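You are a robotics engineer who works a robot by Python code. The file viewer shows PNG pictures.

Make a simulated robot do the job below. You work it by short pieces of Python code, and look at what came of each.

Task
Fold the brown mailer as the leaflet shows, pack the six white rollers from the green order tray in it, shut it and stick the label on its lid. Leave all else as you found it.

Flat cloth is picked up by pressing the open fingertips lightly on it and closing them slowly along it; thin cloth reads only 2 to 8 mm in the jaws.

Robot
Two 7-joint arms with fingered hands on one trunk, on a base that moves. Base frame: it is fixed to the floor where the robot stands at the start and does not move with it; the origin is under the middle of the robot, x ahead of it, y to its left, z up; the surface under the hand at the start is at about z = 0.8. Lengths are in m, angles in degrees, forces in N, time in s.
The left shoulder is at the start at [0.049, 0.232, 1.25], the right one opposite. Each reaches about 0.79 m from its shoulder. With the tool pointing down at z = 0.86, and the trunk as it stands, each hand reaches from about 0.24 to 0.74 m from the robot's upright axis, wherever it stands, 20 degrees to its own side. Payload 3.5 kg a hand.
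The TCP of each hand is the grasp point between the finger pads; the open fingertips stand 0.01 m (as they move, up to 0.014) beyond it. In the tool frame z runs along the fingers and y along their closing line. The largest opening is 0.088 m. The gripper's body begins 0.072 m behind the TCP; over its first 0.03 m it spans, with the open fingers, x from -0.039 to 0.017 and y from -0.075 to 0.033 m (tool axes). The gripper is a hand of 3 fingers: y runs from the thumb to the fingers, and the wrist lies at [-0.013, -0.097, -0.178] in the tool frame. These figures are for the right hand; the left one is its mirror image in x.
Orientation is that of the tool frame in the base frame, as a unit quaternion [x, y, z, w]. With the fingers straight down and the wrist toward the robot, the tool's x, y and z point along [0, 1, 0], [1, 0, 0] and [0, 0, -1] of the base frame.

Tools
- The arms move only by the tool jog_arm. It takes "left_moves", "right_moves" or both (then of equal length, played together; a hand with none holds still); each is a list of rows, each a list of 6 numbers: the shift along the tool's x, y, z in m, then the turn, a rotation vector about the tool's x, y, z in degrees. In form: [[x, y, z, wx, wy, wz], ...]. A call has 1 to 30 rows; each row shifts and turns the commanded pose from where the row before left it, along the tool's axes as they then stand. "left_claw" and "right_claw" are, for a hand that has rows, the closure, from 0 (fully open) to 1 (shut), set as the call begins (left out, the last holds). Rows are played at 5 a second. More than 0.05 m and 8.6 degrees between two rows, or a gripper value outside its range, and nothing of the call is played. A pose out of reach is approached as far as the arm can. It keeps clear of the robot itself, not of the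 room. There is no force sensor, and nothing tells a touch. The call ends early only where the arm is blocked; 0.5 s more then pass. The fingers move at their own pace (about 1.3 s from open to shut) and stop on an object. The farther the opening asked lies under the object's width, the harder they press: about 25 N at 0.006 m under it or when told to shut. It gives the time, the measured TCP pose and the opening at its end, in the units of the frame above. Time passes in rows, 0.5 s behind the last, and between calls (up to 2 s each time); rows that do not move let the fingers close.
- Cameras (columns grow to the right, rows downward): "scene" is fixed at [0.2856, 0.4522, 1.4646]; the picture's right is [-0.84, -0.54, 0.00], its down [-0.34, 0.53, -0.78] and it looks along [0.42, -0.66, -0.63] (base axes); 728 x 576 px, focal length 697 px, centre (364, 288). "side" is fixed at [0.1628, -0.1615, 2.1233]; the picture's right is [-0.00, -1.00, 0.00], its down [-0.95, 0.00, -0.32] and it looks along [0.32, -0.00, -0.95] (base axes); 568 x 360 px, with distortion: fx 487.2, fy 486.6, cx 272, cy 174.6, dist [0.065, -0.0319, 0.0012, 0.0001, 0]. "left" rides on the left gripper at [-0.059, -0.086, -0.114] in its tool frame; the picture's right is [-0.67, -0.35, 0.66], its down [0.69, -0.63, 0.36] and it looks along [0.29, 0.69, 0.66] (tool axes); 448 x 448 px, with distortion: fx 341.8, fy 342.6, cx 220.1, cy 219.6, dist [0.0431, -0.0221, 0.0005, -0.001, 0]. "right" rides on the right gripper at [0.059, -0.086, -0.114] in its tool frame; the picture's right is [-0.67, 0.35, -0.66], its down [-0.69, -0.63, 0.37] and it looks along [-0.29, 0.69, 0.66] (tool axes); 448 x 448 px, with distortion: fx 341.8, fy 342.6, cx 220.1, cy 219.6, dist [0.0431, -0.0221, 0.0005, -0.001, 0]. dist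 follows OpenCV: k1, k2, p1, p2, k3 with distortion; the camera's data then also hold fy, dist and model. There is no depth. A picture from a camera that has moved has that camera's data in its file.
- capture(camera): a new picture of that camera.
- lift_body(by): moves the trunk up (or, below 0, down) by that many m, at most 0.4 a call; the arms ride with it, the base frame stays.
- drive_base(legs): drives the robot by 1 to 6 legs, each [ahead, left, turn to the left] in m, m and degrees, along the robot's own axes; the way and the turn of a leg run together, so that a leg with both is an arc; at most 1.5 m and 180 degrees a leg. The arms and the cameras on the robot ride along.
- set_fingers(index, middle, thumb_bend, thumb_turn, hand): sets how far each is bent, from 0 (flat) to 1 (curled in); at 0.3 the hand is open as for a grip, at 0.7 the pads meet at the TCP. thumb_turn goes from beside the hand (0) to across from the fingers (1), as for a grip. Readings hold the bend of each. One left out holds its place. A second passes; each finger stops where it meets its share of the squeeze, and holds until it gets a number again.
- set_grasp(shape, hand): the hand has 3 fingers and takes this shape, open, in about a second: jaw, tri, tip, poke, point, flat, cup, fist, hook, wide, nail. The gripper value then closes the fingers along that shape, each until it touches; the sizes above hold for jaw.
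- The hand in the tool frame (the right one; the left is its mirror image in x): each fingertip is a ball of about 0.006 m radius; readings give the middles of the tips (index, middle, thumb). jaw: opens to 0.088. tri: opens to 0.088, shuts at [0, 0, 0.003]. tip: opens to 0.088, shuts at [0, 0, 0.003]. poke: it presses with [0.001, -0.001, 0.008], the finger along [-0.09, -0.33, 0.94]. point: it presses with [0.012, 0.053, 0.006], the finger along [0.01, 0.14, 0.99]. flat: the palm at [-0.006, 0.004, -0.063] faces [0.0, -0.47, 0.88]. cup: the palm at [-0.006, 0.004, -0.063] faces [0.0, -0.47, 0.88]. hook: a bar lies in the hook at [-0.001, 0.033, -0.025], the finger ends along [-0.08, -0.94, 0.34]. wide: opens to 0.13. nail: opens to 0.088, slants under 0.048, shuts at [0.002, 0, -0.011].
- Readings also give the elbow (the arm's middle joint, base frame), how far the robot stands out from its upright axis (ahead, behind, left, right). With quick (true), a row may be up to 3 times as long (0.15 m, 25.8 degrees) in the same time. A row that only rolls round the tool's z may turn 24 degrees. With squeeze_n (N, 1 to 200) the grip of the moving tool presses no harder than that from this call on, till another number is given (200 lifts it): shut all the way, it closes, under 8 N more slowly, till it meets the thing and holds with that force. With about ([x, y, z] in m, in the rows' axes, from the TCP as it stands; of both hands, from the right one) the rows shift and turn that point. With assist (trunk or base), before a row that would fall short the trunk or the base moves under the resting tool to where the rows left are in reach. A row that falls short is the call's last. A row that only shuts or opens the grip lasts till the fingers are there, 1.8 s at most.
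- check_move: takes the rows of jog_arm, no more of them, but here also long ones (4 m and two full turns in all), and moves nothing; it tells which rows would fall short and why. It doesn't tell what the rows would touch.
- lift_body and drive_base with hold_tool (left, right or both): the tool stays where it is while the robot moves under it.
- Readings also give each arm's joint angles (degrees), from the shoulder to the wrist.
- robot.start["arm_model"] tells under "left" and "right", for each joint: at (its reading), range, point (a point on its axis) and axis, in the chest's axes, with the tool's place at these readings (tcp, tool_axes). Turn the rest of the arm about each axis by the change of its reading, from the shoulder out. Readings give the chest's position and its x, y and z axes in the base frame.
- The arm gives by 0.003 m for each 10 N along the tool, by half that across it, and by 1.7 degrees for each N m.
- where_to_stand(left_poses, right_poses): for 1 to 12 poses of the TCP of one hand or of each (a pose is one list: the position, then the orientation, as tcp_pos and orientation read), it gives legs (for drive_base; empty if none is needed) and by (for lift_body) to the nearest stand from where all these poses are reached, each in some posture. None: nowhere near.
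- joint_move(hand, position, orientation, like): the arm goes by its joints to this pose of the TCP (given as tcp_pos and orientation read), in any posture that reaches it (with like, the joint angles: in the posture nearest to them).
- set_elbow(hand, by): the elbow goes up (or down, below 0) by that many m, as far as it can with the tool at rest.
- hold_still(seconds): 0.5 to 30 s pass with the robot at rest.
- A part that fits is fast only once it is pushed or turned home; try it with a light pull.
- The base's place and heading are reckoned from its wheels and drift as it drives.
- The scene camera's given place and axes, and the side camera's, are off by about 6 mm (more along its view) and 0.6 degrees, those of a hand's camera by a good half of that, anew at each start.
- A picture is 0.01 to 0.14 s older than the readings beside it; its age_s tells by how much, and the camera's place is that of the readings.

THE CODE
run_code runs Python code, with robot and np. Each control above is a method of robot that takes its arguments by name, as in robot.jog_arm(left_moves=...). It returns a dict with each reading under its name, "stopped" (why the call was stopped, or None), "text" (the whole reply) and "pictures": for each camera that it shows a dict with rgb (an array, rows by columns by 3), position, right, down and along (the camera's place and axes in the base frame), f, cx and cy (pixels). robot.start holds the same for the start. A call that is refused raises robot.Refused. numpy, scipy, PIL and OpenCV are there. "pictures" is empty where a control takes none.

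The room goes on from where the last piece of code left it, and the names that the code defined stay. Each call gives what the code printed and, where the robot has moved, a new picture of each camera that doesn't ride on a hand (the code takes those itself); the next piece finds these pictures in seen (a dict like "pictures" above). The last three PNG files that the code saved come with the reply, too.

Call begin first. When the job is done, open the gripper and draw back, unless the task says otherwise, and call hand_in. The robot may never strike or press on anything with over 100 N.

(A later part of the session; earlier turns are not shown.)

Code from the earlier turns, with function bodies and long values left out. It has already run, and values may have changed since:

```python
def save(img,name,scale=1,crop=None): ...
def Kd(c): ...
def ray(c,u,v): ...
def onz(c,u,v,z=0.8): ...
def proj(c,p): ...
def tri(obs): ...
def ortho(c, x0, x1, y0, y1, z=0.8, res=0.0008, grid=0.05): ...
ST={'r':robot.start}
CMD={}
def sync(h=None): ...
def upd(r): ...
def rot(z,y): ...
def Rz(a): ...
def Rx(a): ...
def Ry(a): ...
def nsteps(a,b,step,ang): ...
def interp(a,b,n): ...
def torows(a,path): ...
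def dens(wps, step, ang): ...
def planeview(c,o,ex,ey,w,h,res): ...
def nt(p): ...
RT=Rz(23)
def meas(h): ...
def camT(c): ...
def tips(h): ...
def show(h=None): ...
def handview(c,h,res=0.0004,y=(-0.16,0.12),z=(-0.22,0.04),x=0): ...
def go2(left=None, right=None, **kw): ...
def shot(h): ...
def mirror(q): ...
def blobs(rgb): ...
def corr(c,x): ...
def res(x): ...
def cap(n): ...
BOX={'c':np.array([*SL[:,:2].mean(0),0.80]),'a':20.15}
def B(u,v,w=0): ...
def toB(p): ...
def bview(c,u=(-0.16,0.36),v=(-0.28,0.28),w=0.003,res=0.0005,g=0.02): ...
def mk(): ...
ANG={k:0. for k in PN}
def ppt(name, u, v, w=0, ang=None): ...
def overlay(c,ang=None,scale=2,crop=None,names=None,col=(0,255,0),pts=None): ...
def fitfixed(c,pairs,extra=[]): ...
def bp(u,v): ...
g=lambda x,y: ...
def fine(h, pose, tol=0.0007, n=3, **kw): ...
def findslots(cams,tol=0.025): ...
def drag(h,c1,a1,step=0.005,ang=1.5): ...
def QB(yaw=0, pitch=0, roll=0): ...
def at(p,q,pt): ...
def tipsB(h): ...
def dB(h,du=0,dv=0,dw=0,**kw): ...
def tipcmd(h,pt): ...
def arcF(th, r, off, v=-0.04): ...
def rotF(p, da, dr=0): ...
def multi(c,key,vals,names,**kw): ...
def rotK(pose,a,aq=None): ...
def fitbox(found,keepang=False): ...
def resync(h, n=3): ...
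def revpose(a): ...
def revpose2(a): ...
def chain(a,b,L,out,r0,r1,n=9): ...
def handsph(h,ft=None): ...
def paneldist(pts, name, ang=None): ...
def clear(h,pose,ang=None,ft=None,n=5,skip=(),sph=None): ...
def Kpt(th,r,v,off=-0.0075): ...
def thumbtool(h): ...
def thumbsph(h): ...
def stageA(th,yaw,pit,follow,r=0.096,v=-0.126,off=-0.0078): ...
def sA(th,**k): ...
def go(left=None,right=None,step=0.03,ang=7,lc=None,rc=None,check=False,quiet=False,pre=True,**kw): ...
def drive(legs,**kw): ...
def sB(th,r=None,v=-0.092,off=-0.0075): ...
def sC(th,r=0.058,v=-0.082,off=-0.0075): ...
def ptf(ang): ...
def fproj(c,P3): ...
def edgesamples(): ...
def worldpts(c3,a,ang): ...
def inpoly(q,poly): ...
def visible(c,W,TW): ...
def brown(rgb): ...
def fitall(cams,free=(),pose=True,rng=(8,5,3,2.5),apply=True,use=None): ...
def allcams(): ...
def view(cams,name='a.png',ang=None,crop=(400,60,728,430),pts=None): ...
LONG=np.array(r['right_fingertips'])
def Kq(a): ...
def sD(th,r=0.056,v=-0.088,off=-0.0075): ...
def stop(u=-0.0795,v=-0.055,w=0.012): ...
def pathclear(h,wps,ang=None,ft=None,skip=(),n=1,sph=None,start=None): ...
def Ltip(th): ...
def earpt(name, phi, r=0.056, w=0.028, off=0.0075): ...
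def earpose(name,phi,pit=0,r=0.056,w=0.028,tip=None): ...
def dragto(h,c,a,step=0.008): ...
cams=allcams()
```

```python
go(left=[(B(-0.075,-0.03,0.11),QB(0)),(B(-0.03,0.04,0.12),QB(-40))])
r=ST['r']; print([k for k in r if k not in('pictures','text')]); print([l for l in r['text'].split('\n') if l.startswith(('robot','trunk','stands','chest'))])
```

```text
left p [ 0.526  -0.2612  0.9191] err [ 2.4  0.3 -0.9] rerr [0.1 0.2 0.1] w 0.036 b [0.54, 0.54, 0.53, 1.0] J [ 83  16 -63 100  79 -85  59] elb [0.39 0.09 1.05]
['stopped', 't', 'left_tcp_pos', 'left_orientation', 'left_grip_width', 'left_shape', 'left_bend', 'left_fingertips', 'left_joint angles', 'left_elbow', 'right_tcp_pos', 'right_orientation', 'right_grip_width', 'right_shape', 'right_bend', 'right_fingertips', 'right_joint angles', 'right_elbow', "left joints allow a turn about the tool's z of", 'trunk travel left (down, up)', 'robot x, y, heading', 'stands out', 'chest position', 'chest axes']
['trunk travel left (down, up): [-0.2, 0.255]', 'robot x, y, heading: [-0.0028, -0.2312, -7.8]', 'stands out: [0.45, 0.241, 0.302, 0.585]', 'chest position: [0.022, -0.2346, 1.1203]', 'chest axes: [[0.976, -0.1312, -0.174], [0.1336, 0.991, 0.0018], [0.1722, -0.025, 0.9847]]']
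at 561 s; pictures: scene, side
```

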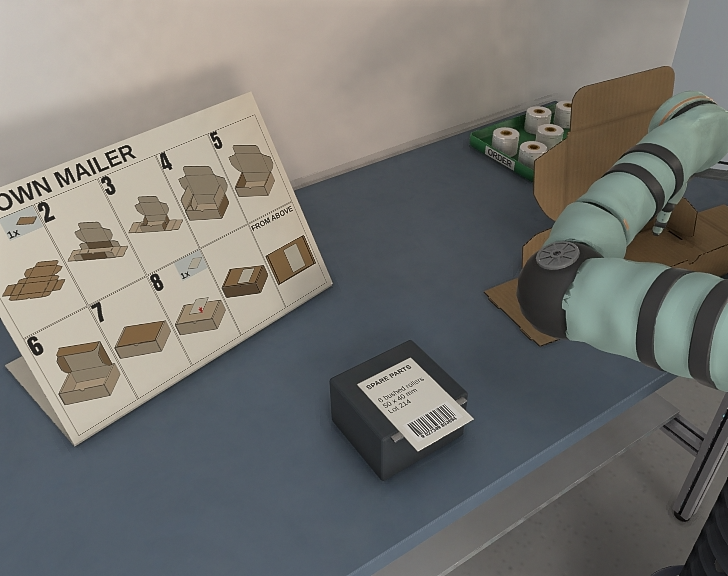

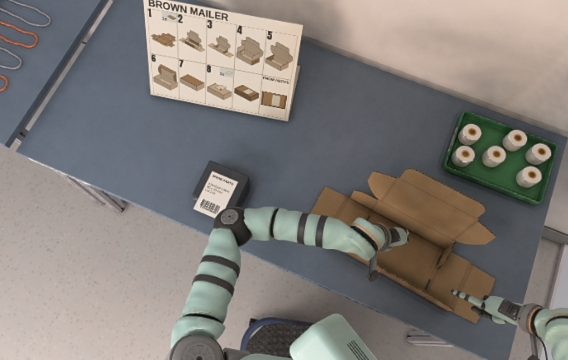

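```python
def basepose():
    b=ST['r']['robot x, y, heading']; return RT.apply([b[0],b[1],0])[:2],b[2]+23
def driveto(n,t,hd,**kw):
    p,h=basepose(); d=Rz(-h).apply([n-p[0],t-p[1],0])
    return drive([[float(d[0]),float(d[1]),0.0],[0.0,0.0,float(hd-h)]] if abs(hd-h)>0.5 else [[float(d[0]),float(d[1]),0.0]],**kw)
r=driveto(0.065,-0.247,-7,hold_tool='both'); show()
cams=allcams(); fitall(cams[2:],apply=False); fitall(cams[:2],apply=False); fitall(cams,free=['K','F','lid','eKR'])
preF=[at(B(-0.04,-0.23,0.10),QB(75,0),LONG[0]),at(B(-0.10,-0.20,0.07),QB(64,0),LONG[0]),earpose('eFR',-14,r=0.053)]
print(pathclear('right',preF,n=2))
print(go(right=preF+[earpose('eFR',p,r=0.053) for p in (0,20,45,70,90,110,125,138)],check=True))
```

```text
base [ 0.0679 -0.2446] -5.899999999999999 [0.511, 0.256, 0.455, 0.571]
left p [ 0.5251 -0.2547  0.9181] err [0. 0. 0.] rerr [0. 0. 0.] w 0.036 b [0.54, 0.54, 0.53, 1.0] J [ 71  49 -57 122  79 -86  71] elb [0.44 0.11 1.06]
right p [ 0.4723 -0.5117  0.9082] err [0. 0. 0.] rerr [0. 0. 0.] w 0.04 b [0.01, 1.0, 0.98, 0.87] J [ 40  68 -23 114 125 -88 -13] elb [ 0.22 -0.76  1.03]
fit [ 547.8 -305.1   -7.3] {} n [236, 661] med 0.42
fit [ 549.  -303.9   -6.9] {} n [383, 462] med 0.48
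fit [ 548.4 -304.4   -7.1] {'K': (80.2, 0.2), 'F': (86.6, 0.1), 'lid': (-0.0, 0.3), 'eKR': (92.7, 0.3)} n [384, 446, 235, 671] med 0.48
[[(56.1, 'eFR', 'index'), (76.8, 'F', 'index')], [(32.8, 'eFR', 'index'), (64.2, 'table', 'index')], [(14.5, 'eFR', 'index'), (22.4, 'table', 'index')]]
17 rows: every row is in reach
True
at 565 s; pictures: scene, side
```

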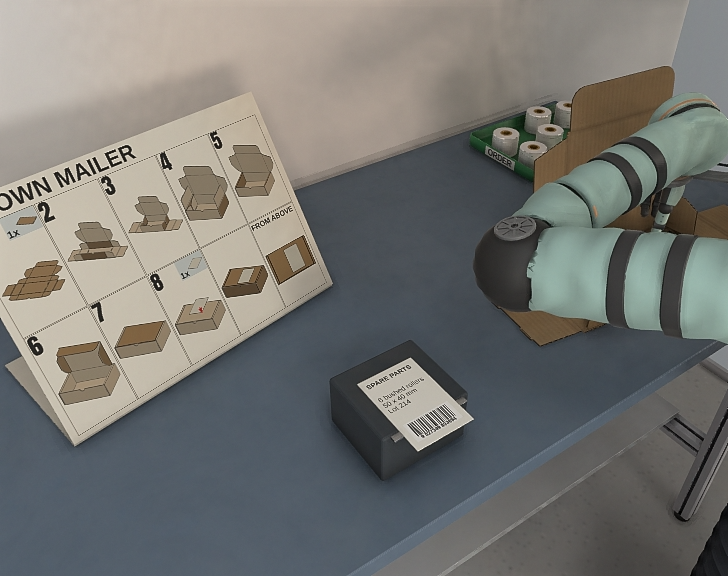

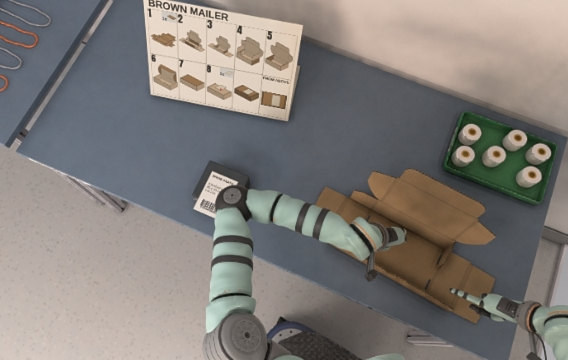

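```python
def armclear(h):
    e=RT.apply(ST['r'][h+'_elbow']); p,q=meas(h); w=p+q.apply([0.013 if h=='left' else -0.013,-0.097,-0.178])
    P_=np.array([e+(w-e)*s for s in np.linspace(0,1,12)]); rad=np.linspace(0.06,0.05,12)
    o={}
    for nm,lo,hi in (('disp',[0.42,0.13,0.8],[0.60,0.26,0.89]),('table',[0.395,-0.65,0.7],[1.08,1,0.8]),('leaflet',[0.78,0.09,0.8],[1.05,0.7,1.07]),('tray',[0.815,-0.63,0.8],[1.02,-0.345,0.86])):
        o[nm]=int(1000*(np.linalg.norm(P_-np.clip(P_,lo,hi),axis=1)-rad).min())
    return o
for i in range(2):
    r=upd(robot.set_elbow(hand='left',by=-0.05)); show('left'); print(armclear('left'))
go(left=(B(0.0,0.03,0.07),QB(-45)),lc=0); print(armclear('left'))
```

```text
left p [ 0.5253 -0.2545  0.9181] err [0.1 0.2 0. ] rerr [-0.1  0.1 -0. ] w 0.036 b [0.54, 0.54, 0.53, 1.0] J [ 62  42 -46 122  80 -98  68] elb [0.42 0.09 1.01]
{'disp': 62, 'table': 146, 'leaflet': 295, 'tray': 402}
left p [ 0.5252 -0.2546  0.9183] err [0.1 0.  0.2] rerr [-0.1  0.1 -0. ] w 0.036 b [0.54, 0.54, 0.53, 1.0] J [  54   33  -35  121   81 -111   65] elb [0.4  0.07 0.95]
{'disp': 31, 'table': 93, 'leaflet': 311, 'tray': 402}
left p [ 0.552  -0.273   0.8694] err [-0.2  1.6 -0.6] rerr [-0.1 -0.1  0.1] w 0.0824 b [0.31, 0.3, 0.34, 0.97] J [ 51  28 -36 111  72 -99  47] elb [0.39 0.05 0.93]
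{'disp': 33, 'table': 73, 'leaflet': 313, 'tray': 346}
at 568 s; pictures: scene, side
```

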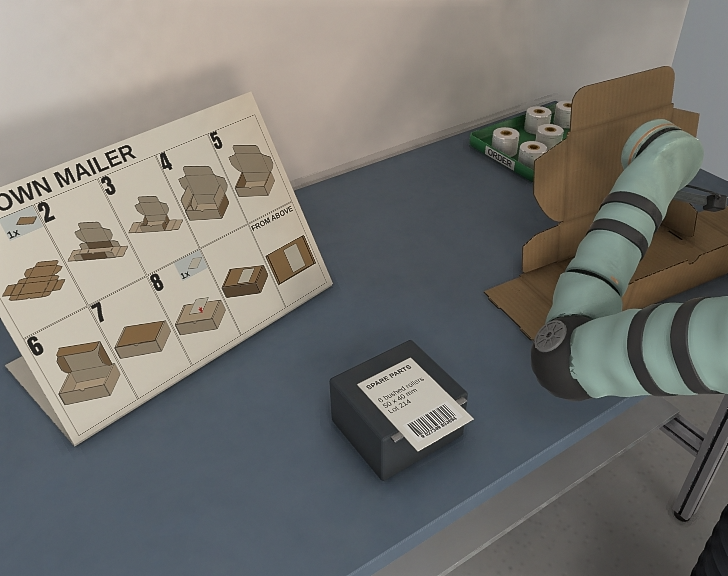

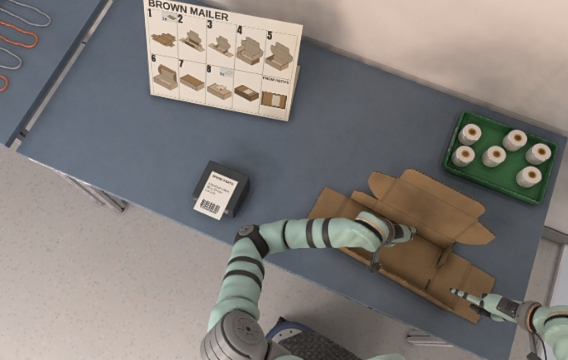

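```python
go(left=(B(0.0,0.03,0.03),QB(-45))); resync('left'); print(armclear('left'))
go(left=(B(0.0,0.03,0.005),QB(-45)),step=0.006); print(armclear('left'))
go(right=preF,step=0.02); resync('right'); print(armclear('right'))
def sweep(name,phis,back=False):
    return [earpose(name,p,r=0.053,w=np.interp(p,[0,60,135],[0.032,0.031,0.020])) for p in phis]
go(right=sweep('eFR',(-5,10,25,40,55,70,85,100,112,124,135)),step=0.008,ang=4)
ANG['eFR']=133
cams=allcams(); fitall(cams,free=['K','F','eFR','eKR'],rng=(10,6,4,3)); view(cams)
```

```text
left p [ 0.5536 -0.2729  0.8314] err [1.5 1.7 1.4] rerr [-0.2  0.   0.2] w 0.0825 b [0.31, 0.3, 0.34, 0.97] J [ 46  27 -37 108  66 -94  42] elb [0.37 0.05 0.91]
{'disp': 35, 'table': 54, 'leaflet': 322, 'tray': 329}
left p [ 0.5517 -0.2753  0.811 ] err [-0.4 -0.7  6. ] rerr [-0.9 -0.8  0.2] w 0.082 b [0.31, 0.29, 0.34, 0.97] J [ 44  26 -38 106  62 -89  39] elb [0.37 0.05 0.9 ]
{'disp': 36, 'table': 44, 'leaflet': 326, 'tray': 324}
right p [ 0.3951 -0.5226  0.8105] err [-1.6 -0.6  2.9] rerr [-0.1  0.   0.2] w 0.04 b [0.01, 1.0, 0.98, 0.87] J [  8  68 -15 130  92 -66  -2] elb [ 0.11 -0.76  0.99]
{'disp': 698, 'table': 141, 'leaflet': 770, 'tray': 431}
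right p [ 0.5044 -0.4573  0.8018] err [ 2.7  1.3 -1.6] rerr [ 0.4 -0.2 -0.4] w 0.0393 b [0.01, 1.0, 0.98, 0.87] J [ 39  50 -33 103 108 -83 -21] elb [ 0.25 -0.71  0.96]
fit [ 549.2 -305.1   -7.1] {'K': (80.4, 0.1), 'F': (79.2, 0.2), 'eFR': (136.1, 0.3), 'eKR': (92.4, 0.3)} n [201, 228, 535, 671] med 0.5
at 582 s; pictures: scene, side, a.png
```

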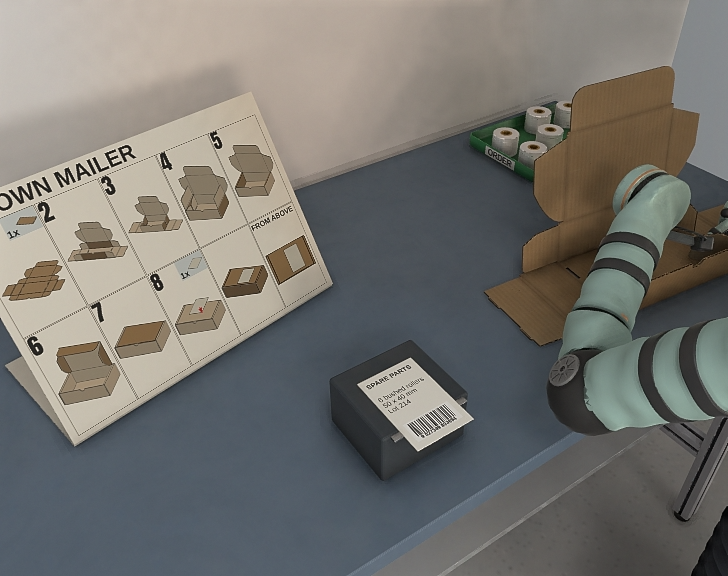

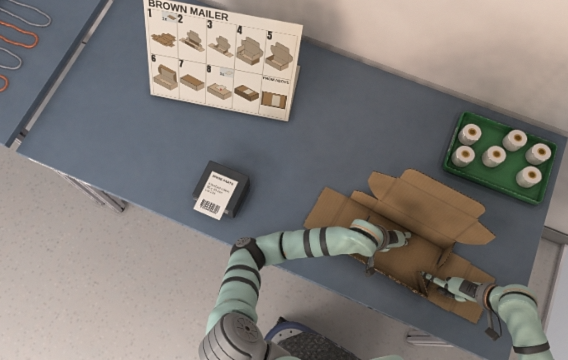

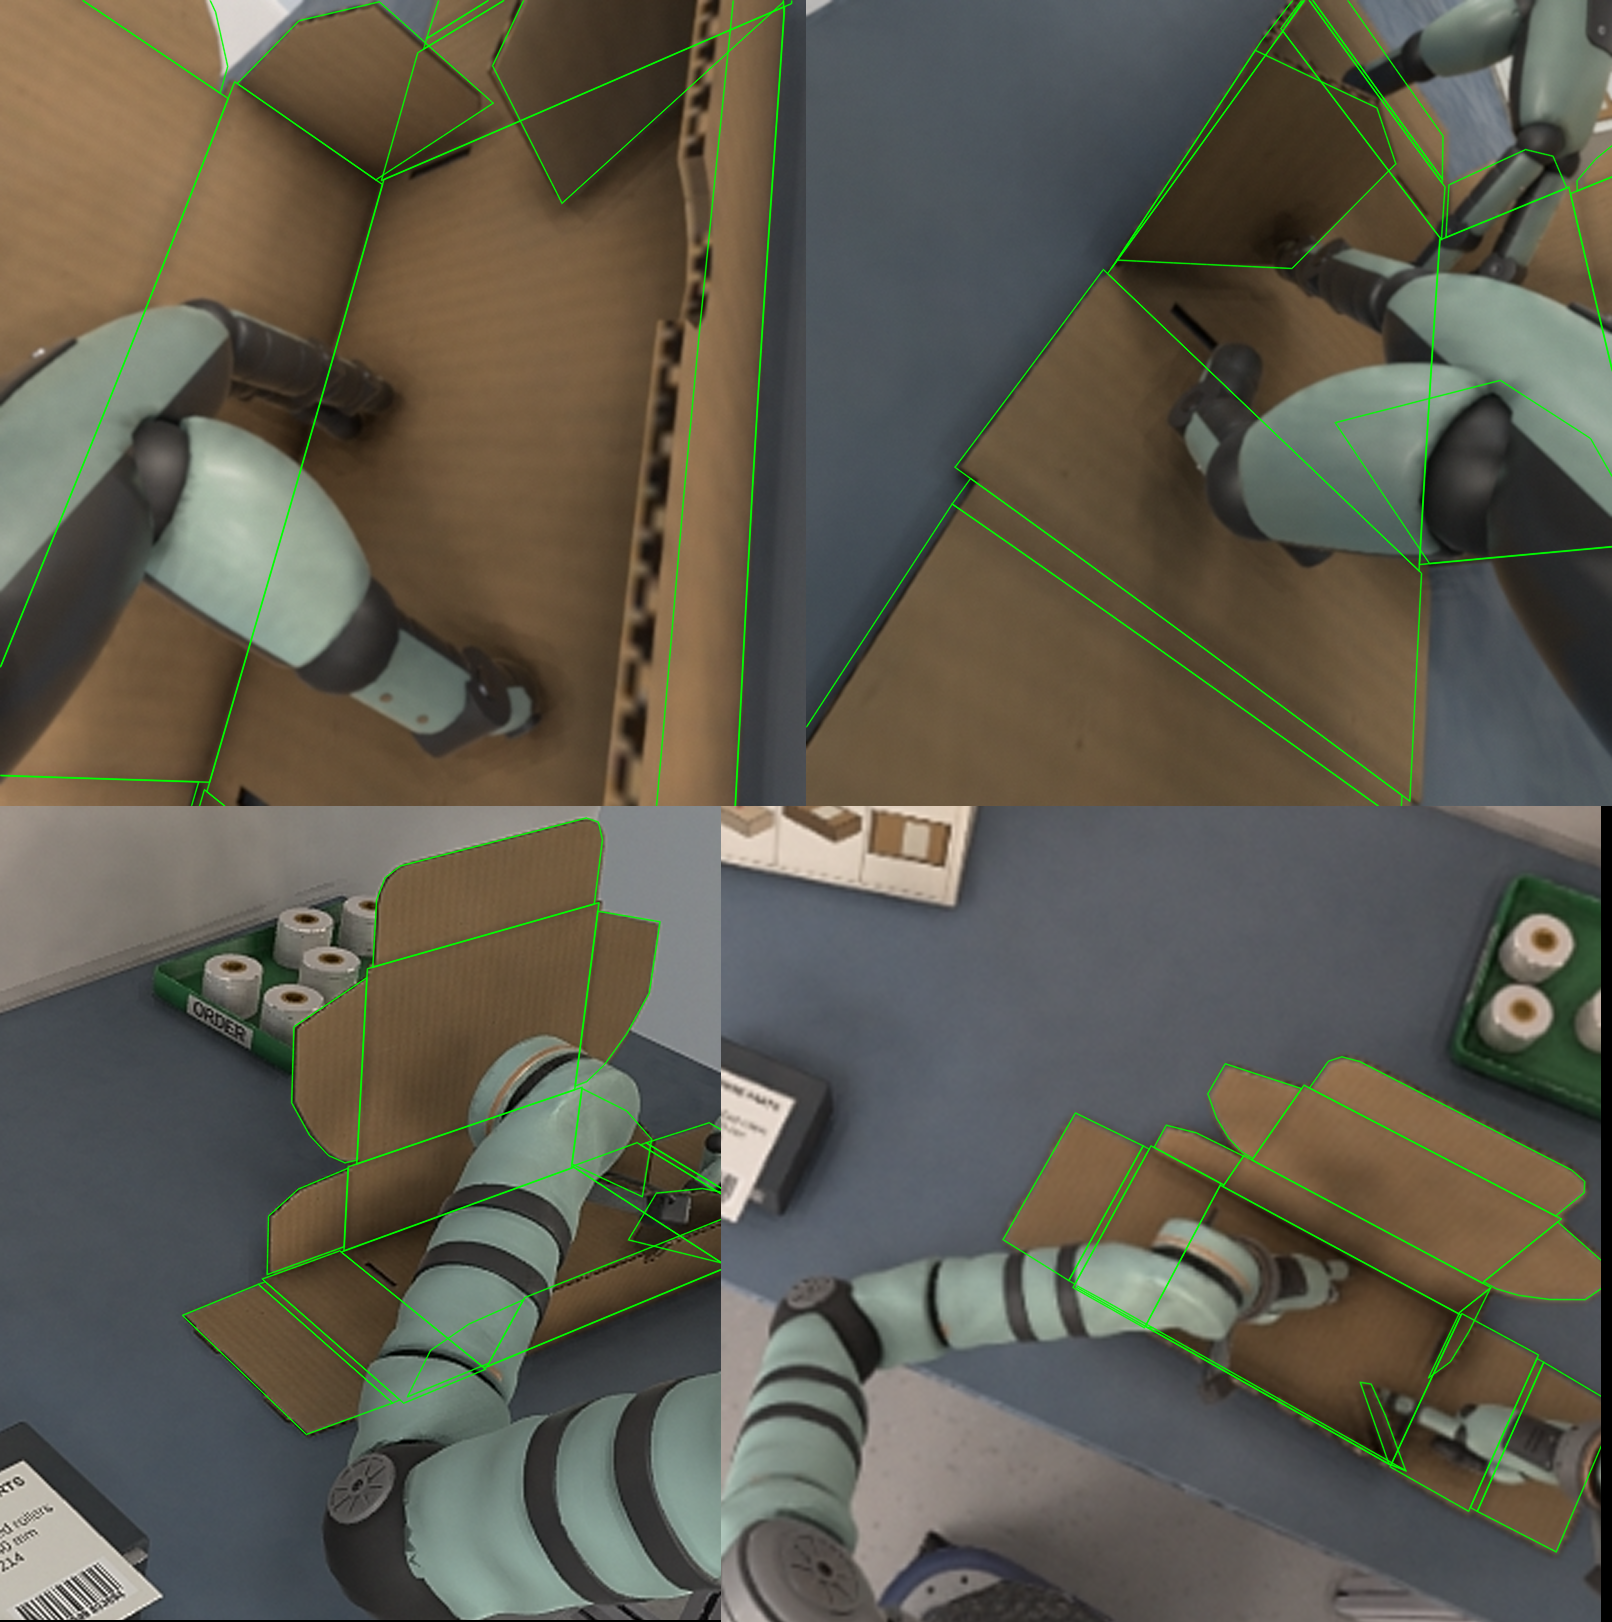

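```python
ANG['F']=86
go(right=sweep('eFR',(125,110,95,80,70)),step=0.01,ang=4)
go(right=[at(B(-0.02,-0.2,0.05),QB(80,0),LONG[0])],step=0.02)
ANG.update(eFR=93,F=80)
cams=allcams(); fitall(cams,free=['K','F','eFR','eKR'],rng=(10,6,4,3)); view(cams)
```

```text
right p [ 0.4824 -0.5114  0.812 ] err [ 0.8  1.7 -1.7] rerr [0.  0.1 0. ] w 0.0435 b [0.0, 1.0, 0.98, 0.87] J [ 30  59 -25 110 105 -78 -15] elb [ 0.2  -0.74  0.97]
right p [ 0.4906 -0.5811  0.8266] err [ 1.8 -0.6 -2.8] rerr [0.3 0.2 0.1] w 0.0435 b [0.0, 1.0, 0.98, 0.87] J [ 31  64 -21 100 122 -85 -31] elb [ 0.2  -0.75  1.  ]
fit [ 548.1 -304.6   -7.2] {'K': (80.1, 0.1), 'F': (79.1, 0.2), 'eFR': (96.4, 0.5), 'eKR': (93.7, 0.3)} n [228, 256, 540, 665] med 0.45
at 587 s; pictures: scene, side, a.png
```

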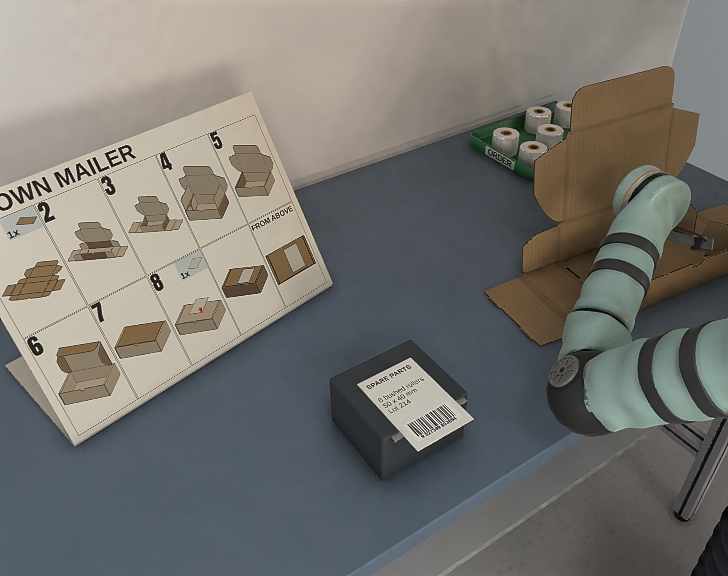

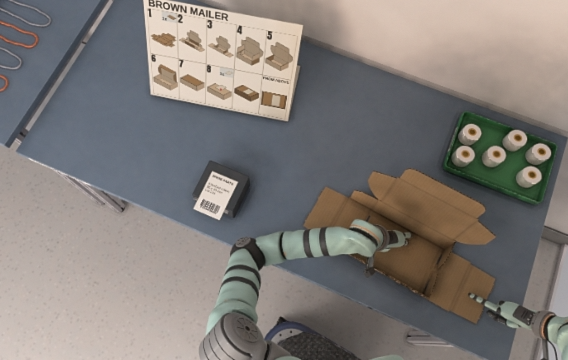

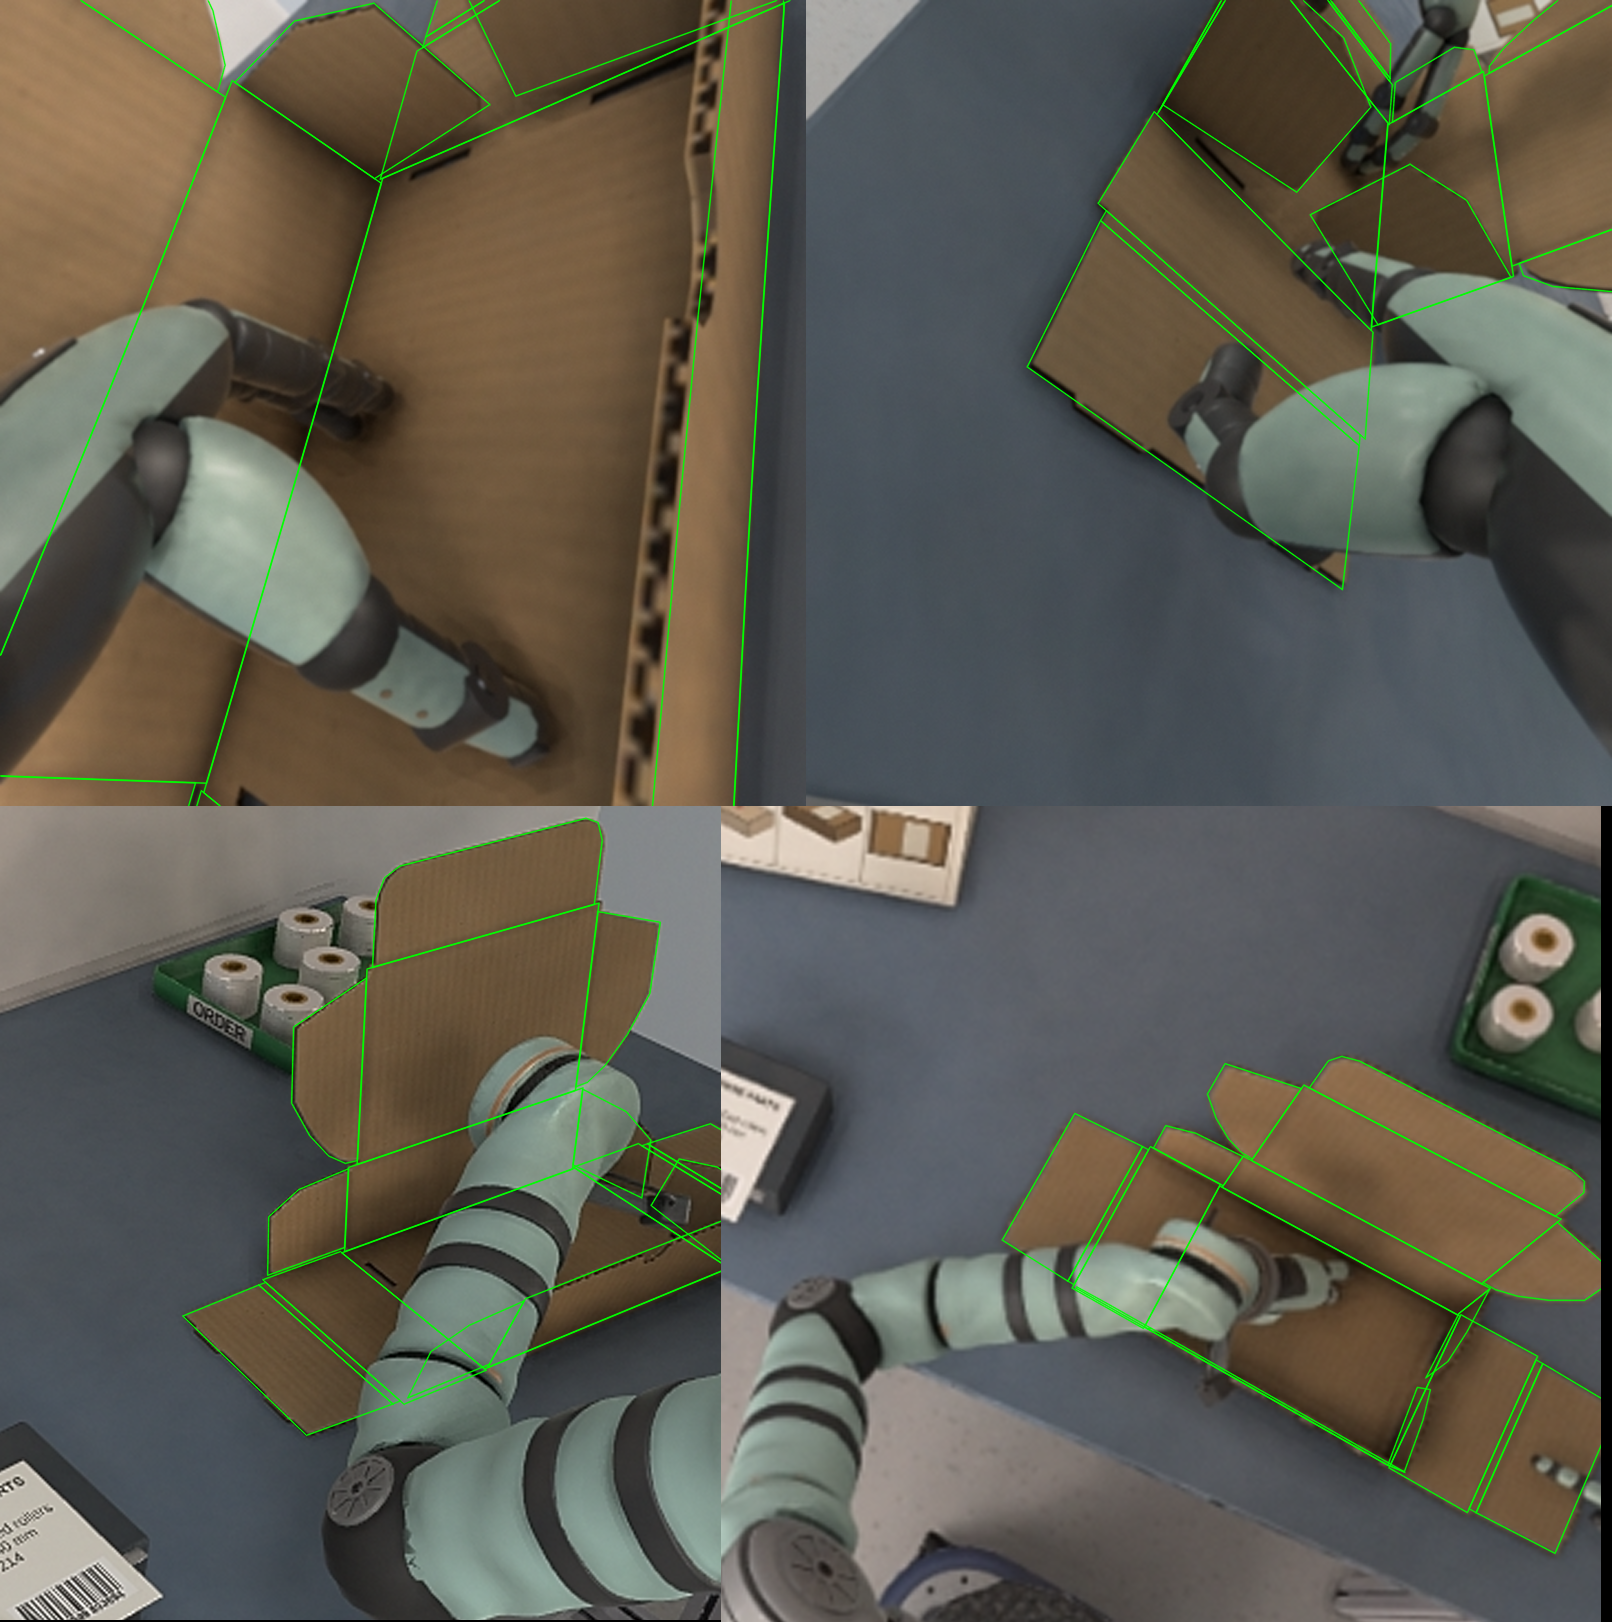

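```python
go(left=[(B(0.0,0.03,0.10),QB(-45)),(B(-0.01,0.10,0.13),QB(-60))],right=[at(B(-0.02,-0.22,0.13),QB(80,0),LONG[0]),(B(-0.02,-0.22,0.14),QB(65,0))])
print(armclear('left'))
r=upd(robot.set_grasp(shape='jaw',hand='right'))
r=upd(robot.set_grasp(shape='point',hand='left')); r=upd(robot.hold_still(seconds=1)); r=upd(robot.set_fingers(index=0.0,hand='left')); r=upd(robot.hold_still(seconds=1.5))
print(r['left_fingertips'],r['right_fingertips'])
LONGL=np.array(r['left_fingertips'])
r=upd(robot.set_elbow(hand='left',by=0.06)); show('left'); print(armclear('left'))
ANG['K']=81
def earpose(name,phi,pit=0,r=0.053,w=0.028):
    sv=1 if name[2]=='L' else -1
    if name[1]=='K': yaw=np.interp(phi,[0,45,90,133],[106,98,88,82])
    else: yaw=np.interp(phi,[0,45,90,133],[64,68,78,86])
    return at(earpt(name,phi,r,w),QB(-sv*yaw,pit),LONGL[0] if sv>0 else LONG[0])
preK=[at(B(0.02,0.21,0.10),QB(-85,0),LONGL[0]),at(B(0.09,0.215,0.06),QB(-102,0),LONGL[0]),earpose('eKL',-14)]
print(pathclear('left',preK,n=2))
print(go(left=preK+sweep('eKL',(0,20,45,70,90,110,125,138)),check=True))
for phi in (0,20,45,70,90,110,125,138): print(phi,clear('left',sweep('eKL',[phi])[0],ang={'eKL':phi},n=3))
print(clear('right',(B(0.0,-0.015,0.012),QB(40)),n=6))
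```

```text
left p [ 0.5469 -0.206   0.9302] err [-3.8 -1.8  0.2] rerr [ 0.2 -0.2 -0. ] w 0.0859 b [0.31, 0.3, 0.26, 0.97] J [  52   40  -25  115   98 -104   32] elb [0.39 0.1  0.97]
right p [ 0.5026 -0.5199  0.9406] err [1.9 0.5 0.6] rerr [ 0.1  0.1 -0.2] w 0.0435 b [0.0, 1.0, 0.98, 0.87] J [ 44  72 -24 116 116 -81   4] elb [ 0.23 -0.76  1.06]
{'disp': 25, 'table': 107, 'leaflet': 273, 'tray': 400}
[[-0.0094, 0.0779, -0.0169], [0.0082, -0.0061, -0.0481], [-0.0153, 0.0261, -0.0216]] [[0.0054, 0.0492, 0.002], [-0.0103, 0.0498, 0.0024], [-0.0004, -0.0499, 0.0011]]
left p [ 0.5468 -0.2061  0.93  ] err [-3.9 -2.   0. ] rerr [ 0.3 -0.1  0.1] w 0.0393 b [0.0, 1.0, 0.98, 0.87] J [ 59  51 -38 115  97 -87  30] elb [0.41 0.14 1.02]
{'disp': 70, 'table': 159, 'leaflet': 267, 'tray': 399}
[[(60.2, 'dL', 'index'), (67.5, 'lid', 'index')], [(31.7, 'eKL', 'index'), (54.7, 'table', 'index')], [(8.9, 'eKL', 'index'), (34.3, 'table', 'index')]]
22 rows: left hand would fall short: row 14 (row 14: the arm is stretched; short by 0.021 m and 1.0 degrees; another posture of the arm reaches the last pose; with assist the robot looks for a place from which the rows are in reach)
False
0 [(-0.5, 'eKL', 'index'), (25.9, 'oL', 'index'), (26.6, 'table', 'index')]
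20 [(0.2, 'eKL', 'index'), (26.4, 'oL', 'index'), (29.2, 'table', 'index')]
45 [(-0.2, 'eKL', 'index'), (29.3, 'oL', 'index'), (32.1, 'table', 'index')]
70 [(-0.5, 'eKL', 'index'), (30.0, 'oL', 'index'), (32.8, 'table', 'index')]
90 [(-0.8, 'eKL', 'index'), (28.0, 'oL', 'index'), (28.2, 'floor', 'index')]
110 [(-1.0, 'eKL', 'index'), (25.0, 'floor', 'index'), (27.8, 'table', 'index')]
125 [(-1.0, 'eKL', 'index'), (22.1, 'floor', 'index'), (24.9, 'table', 'index')]
138 [(-1.1, 'eKL', 'index'), (19.6, 'floor', 'index'), (22.4, 'table', 'index')]
[(0.6, 'floor', 'middle'), (3.4, 'table', 'middle'), (17.9, 'K', 'middle'), (25.8, 'F', 'thumb'), (29.9, 'lid', 'middle'), (38.9, 'eFR', 'flange')]
at 599 s; pictures: scene, side
```

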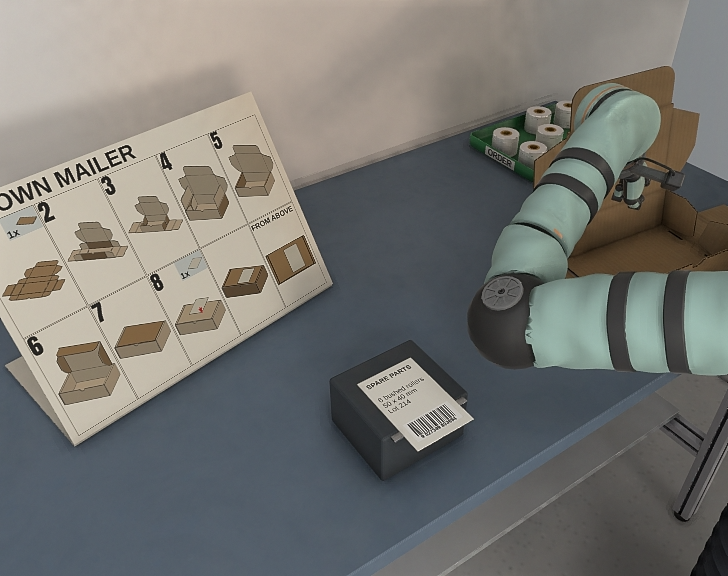

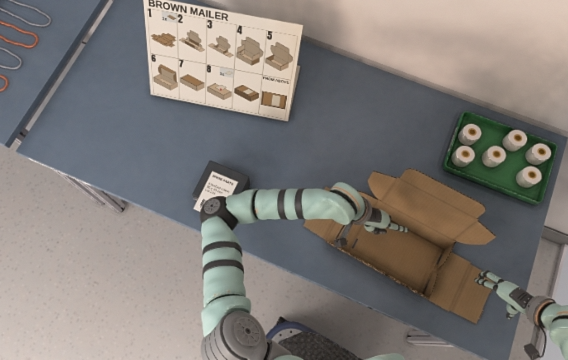

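```python
def earpose(name,phi,pit=0,r=0.053,w=0.028):
    sv=1 if name[2]=='L' else -1
    if name[1]=='K': yaw=np.interp(phi,[0,45,90,133],[88,88,86,82])
    else: yaw=np.interp(phi,[0,45,90,133],[70,72,78,86])
    return at(earpt(name,phi,r,w),QB(-sv*yaw,pit),LONGL[0] if sv>0 else LONG[0])
preK=[at(B(0.02,0.21,0.10),QB(-80,0),LONGL[0]),at(B(0.085,0.21,0.06),QB(-86,0),LONGL[0]),earpose('eKL',-12)]
print(pathclear('left',preK,n=2))
ok=go(left=preK+sweep('eKL',(0,20,45,70,90,110,125,138)),check=True)
for phi in (0,20): print(phi,clear('left',sweep('eKL',[phi])[0],ang={'eKL':phi},n=3))
if ok:
    for p in preK[:2]: go(left=p,step=0.025); print(armclear('left'))
    go(right=[(B(-0.01,-0.02,0.13),QB(40)),(B(0.0,-0.015,0.03),QB(40))]); resync('right'); print(armclear('right'))
    go(right=(B(0.0,-0.015,0.005),QB(40)),step=0.006)
    go(left=preK[2],step=0.012); resync('left'); print(armclear('left'))
    cams=allcams(); fitall(cams,free=['K','F','eFR','eKR']); view(cams)
```

```text
[[(60.2, 'dL', 'index'), (67.8, 'lid', 'index')], [(26.2, 'eKL', 'index'), (54.4, 'iL', 'index')], [(5.0, 'eKL', 'index'), (27.7, 'table', 'index')]]
21 rows: every row is in reach
0 [(-3.2, 'eKL', 'index'), (26.0, 'oL', 'index'), (26.6, 'table', 'index')]
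20 [(0.0, 'eKL', 'index'), (26.4, 'oL', 'index'), (29.2, 'table', 'index')]
left p [ 0.5989 -0.0214  0.8814] err [-0.9 -0.9 -1.7] rerr [ 0.2 -0.1  0. ] w 0.0418 b [0.0, 1.0, 0.98, 0.87] J [ 45  62 -25  92 128 -94 -27] elb [0.35 0.2  1.02]
{'disp': 82, 'table': 166, 'leaflet': 123, 'tray': 459}
left p [ 0.6719 -0.0318  0.8451] err [-0.5 -2.1  2. ] rerr [ 0.3  0.3 -0.1] w 0.0419 b [0.0, 1.0, 0.98, 0.87] J [  58   48  -30   62  127 -103  -42] elb [0.41 0.13 1.02]
{'disp': 66, 'table': 155, 'leaflet': 42, 'tray': 406}
right p [ 0.5475 -0.3212  0.8308] err [ 1.3 -1.7  0.8] rerr [ 0.2 -0.2  0.2] w 0.0808 b [0.31, 0.3, 0.33, 0.97] J [ 58  38 -54 110  64 -83  60] elb [ 0.34 -0.64  0.97]
{'disp': 478, 'table': 120, 'leaflet': 516, 'tray': 324}
right p [ 0.547  -0.3185  0.8102] err [0.8 1.  5.2] rerr [ 0.5 -1.  -0.6] w 0.0799 b [0.31, 0.3, 0.33, 0.97] J [ 55  37 -55 109  59 -80  59] elb [ 0.33 -0.63  0.96]
left p [ 0.6763 -0.0811  0.8094] err [-1.6 -0.5  0. ] rerr [ 0.4 -0.1  0.3] w 0.0419 b [0.0, 1.0, 0.98, 0.87] J [ 60  41 -32  57 121 -99 -46] elb [0.42 0.09 0.99]
{'disp': 49, 'table': 133, 'leaflet': 62, 'tray': 347}
fit [ 548.6 -305.1   -7. ] {'K': (80.3, 0.1), 'F': (78.8, 0.2), 'eFR': (94.9, 0.9), 'eKR': (88.6, 0.5)} n [234, 119, 516, 704] med 0.41
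at 617 s; pictures: scene, side, a.png
```

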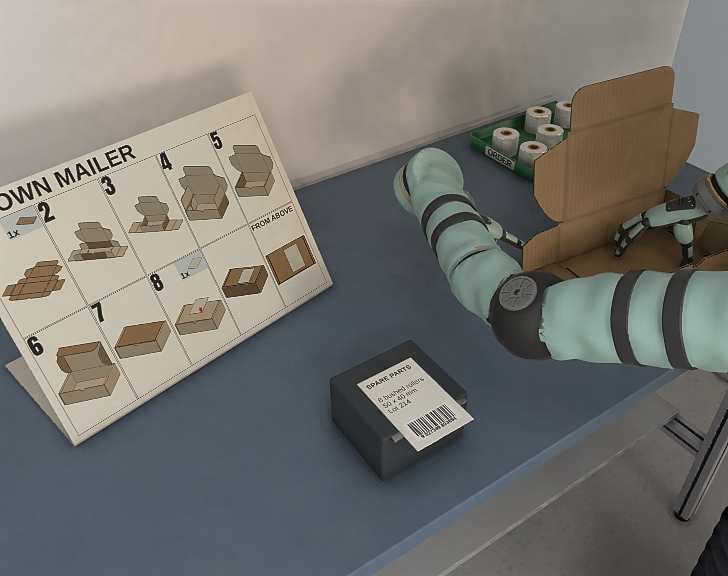

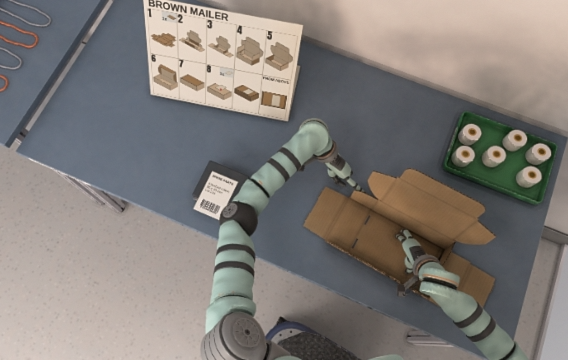

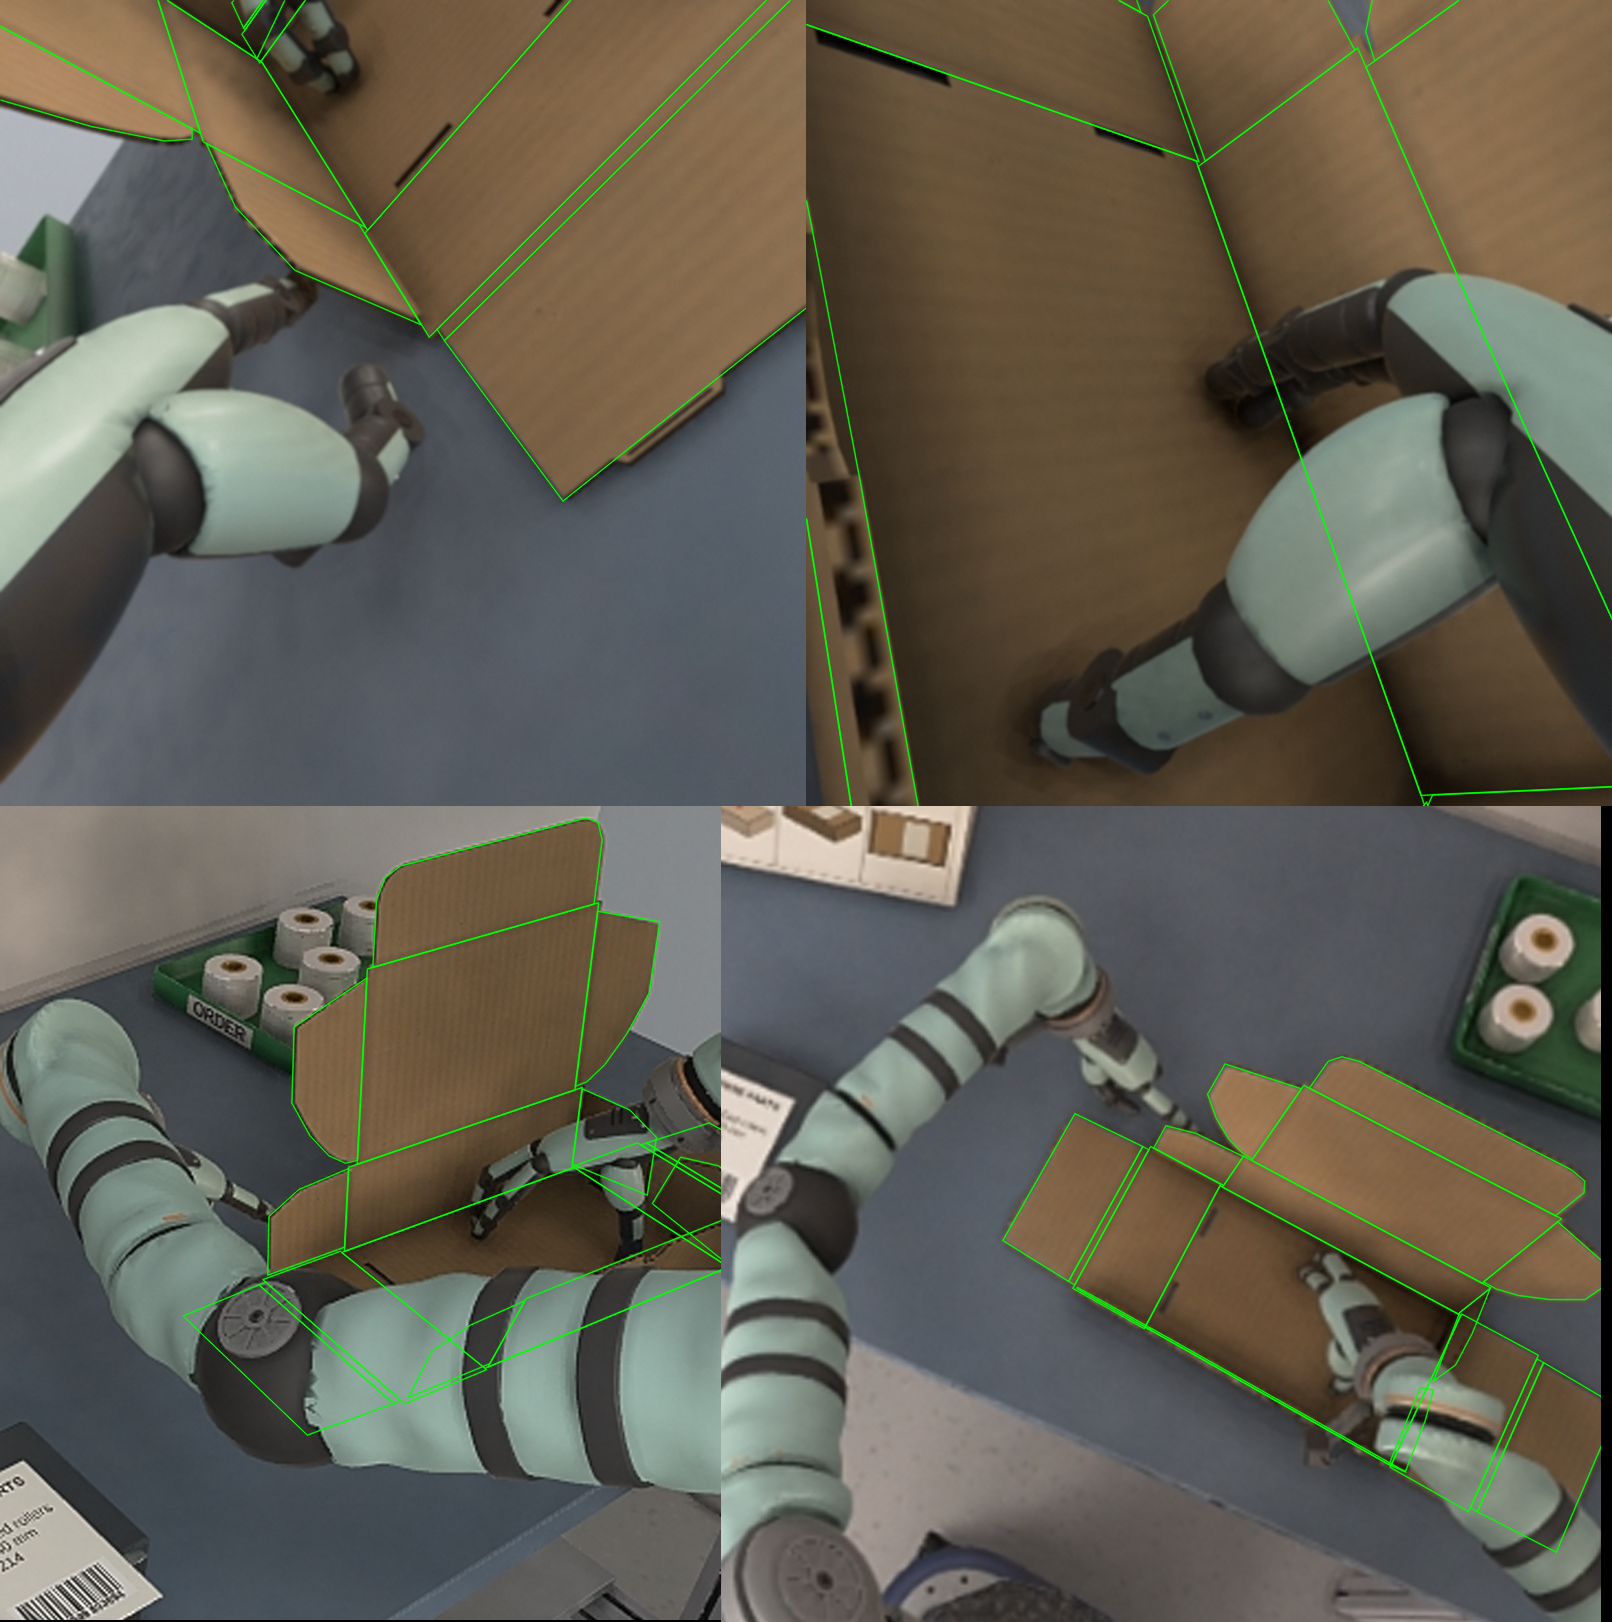

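```python
ANG['K']=81
go(left=sweep('eKL',(-5,10,25,40,55,70)),step=0.008,ang=4); print(armclear('left'))
go(left=sweep('eKL',(85,100,112,124,133)),step=0.008,ang=4); print(armclear('left'))
ANG['eKL']=133
cams=allcams(); fitall(cams,free=['K','F','eKL'],rng=(10,6,4,3))
ANG['K']=81
go(left=sweep('eKL',(125,110,95,80,70)),step=0.01,ang=4)
go(left=[at(B(0.02,0.2,0.06),QB(-84,0),LONGL[0])],step=0.02); print(armclear('left'))
ANG.update(eKL=93)
cams=allcams(); fitall(cams,free=['K','F','eKL'],rng=(10,6,4,3)); view(cams)
```

```text
left p [ 0.6102 -0.0959  0.8219] err [1.  1.5 0.7] rerr [-0.1  0.3 -0.4] w 0.0362 b [0.06, 1.0, 0.98, 0.87] J [ 49  48 -32  83 120 -93 -32] elb [0.38 0.14 0.98]
{'disp': 34, 'table': 120, 'leaflet': 123, 'tray': 365}
left p [ 0.5965 -0.1507  0.8121] err [-1.   1.4  0.6] rerr [-0.   0.2 -0.7] w 0.0444 b [0.0, 1.0, 0.98, 0.87] J [ 50  44 -35  88 110 -86 -23] elb [0.39 0.12 0.97]
{'disp': 22, 'table': 105, 'leaflet': 172, 'tray': 329}
fit [ 548.2 -304.5   -7.1] {'K': (80.6, 0.1), 'F': (77.9, 0.2), 'eKL': (135.7, 0.4)} n [212, 165, 587, 713] med 0.48
left p [ 0.6093 -0.0959  0.8225] err [0.2 1.1 1.3] rerr [-0.3 -0.2 -0.2] w 0.0403 b [0.0, 1.0, 0.98, 0.87] J [ 49  49 -32  84 119 -92 -33] elb [0.38 0.14 0.98]
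left p [ 0.6067 -0.0306  0.8413] err [ 2.8  0.3 -1.8] rerr [-0.3 -0.2 -0.6] w 0.0407 b [0.0, 1.0, 0.98, 0.87] J [ 45  56 -26  85 126 -96 -35] elb [0.36 0.18 1.  ]
{'disp': 54, 'table': 140, 'leaflet': 109, 'tray': 431}
fit [ 548.6 -304.8   -7.1] {'K': (79.2, 0.1), 'F': (77.7, 0.2), 'eKL': (93.3, 0.3)} n [357, 135, 705, 718] med 0.49
at 629 s; pictures: scene, side, a.png
```

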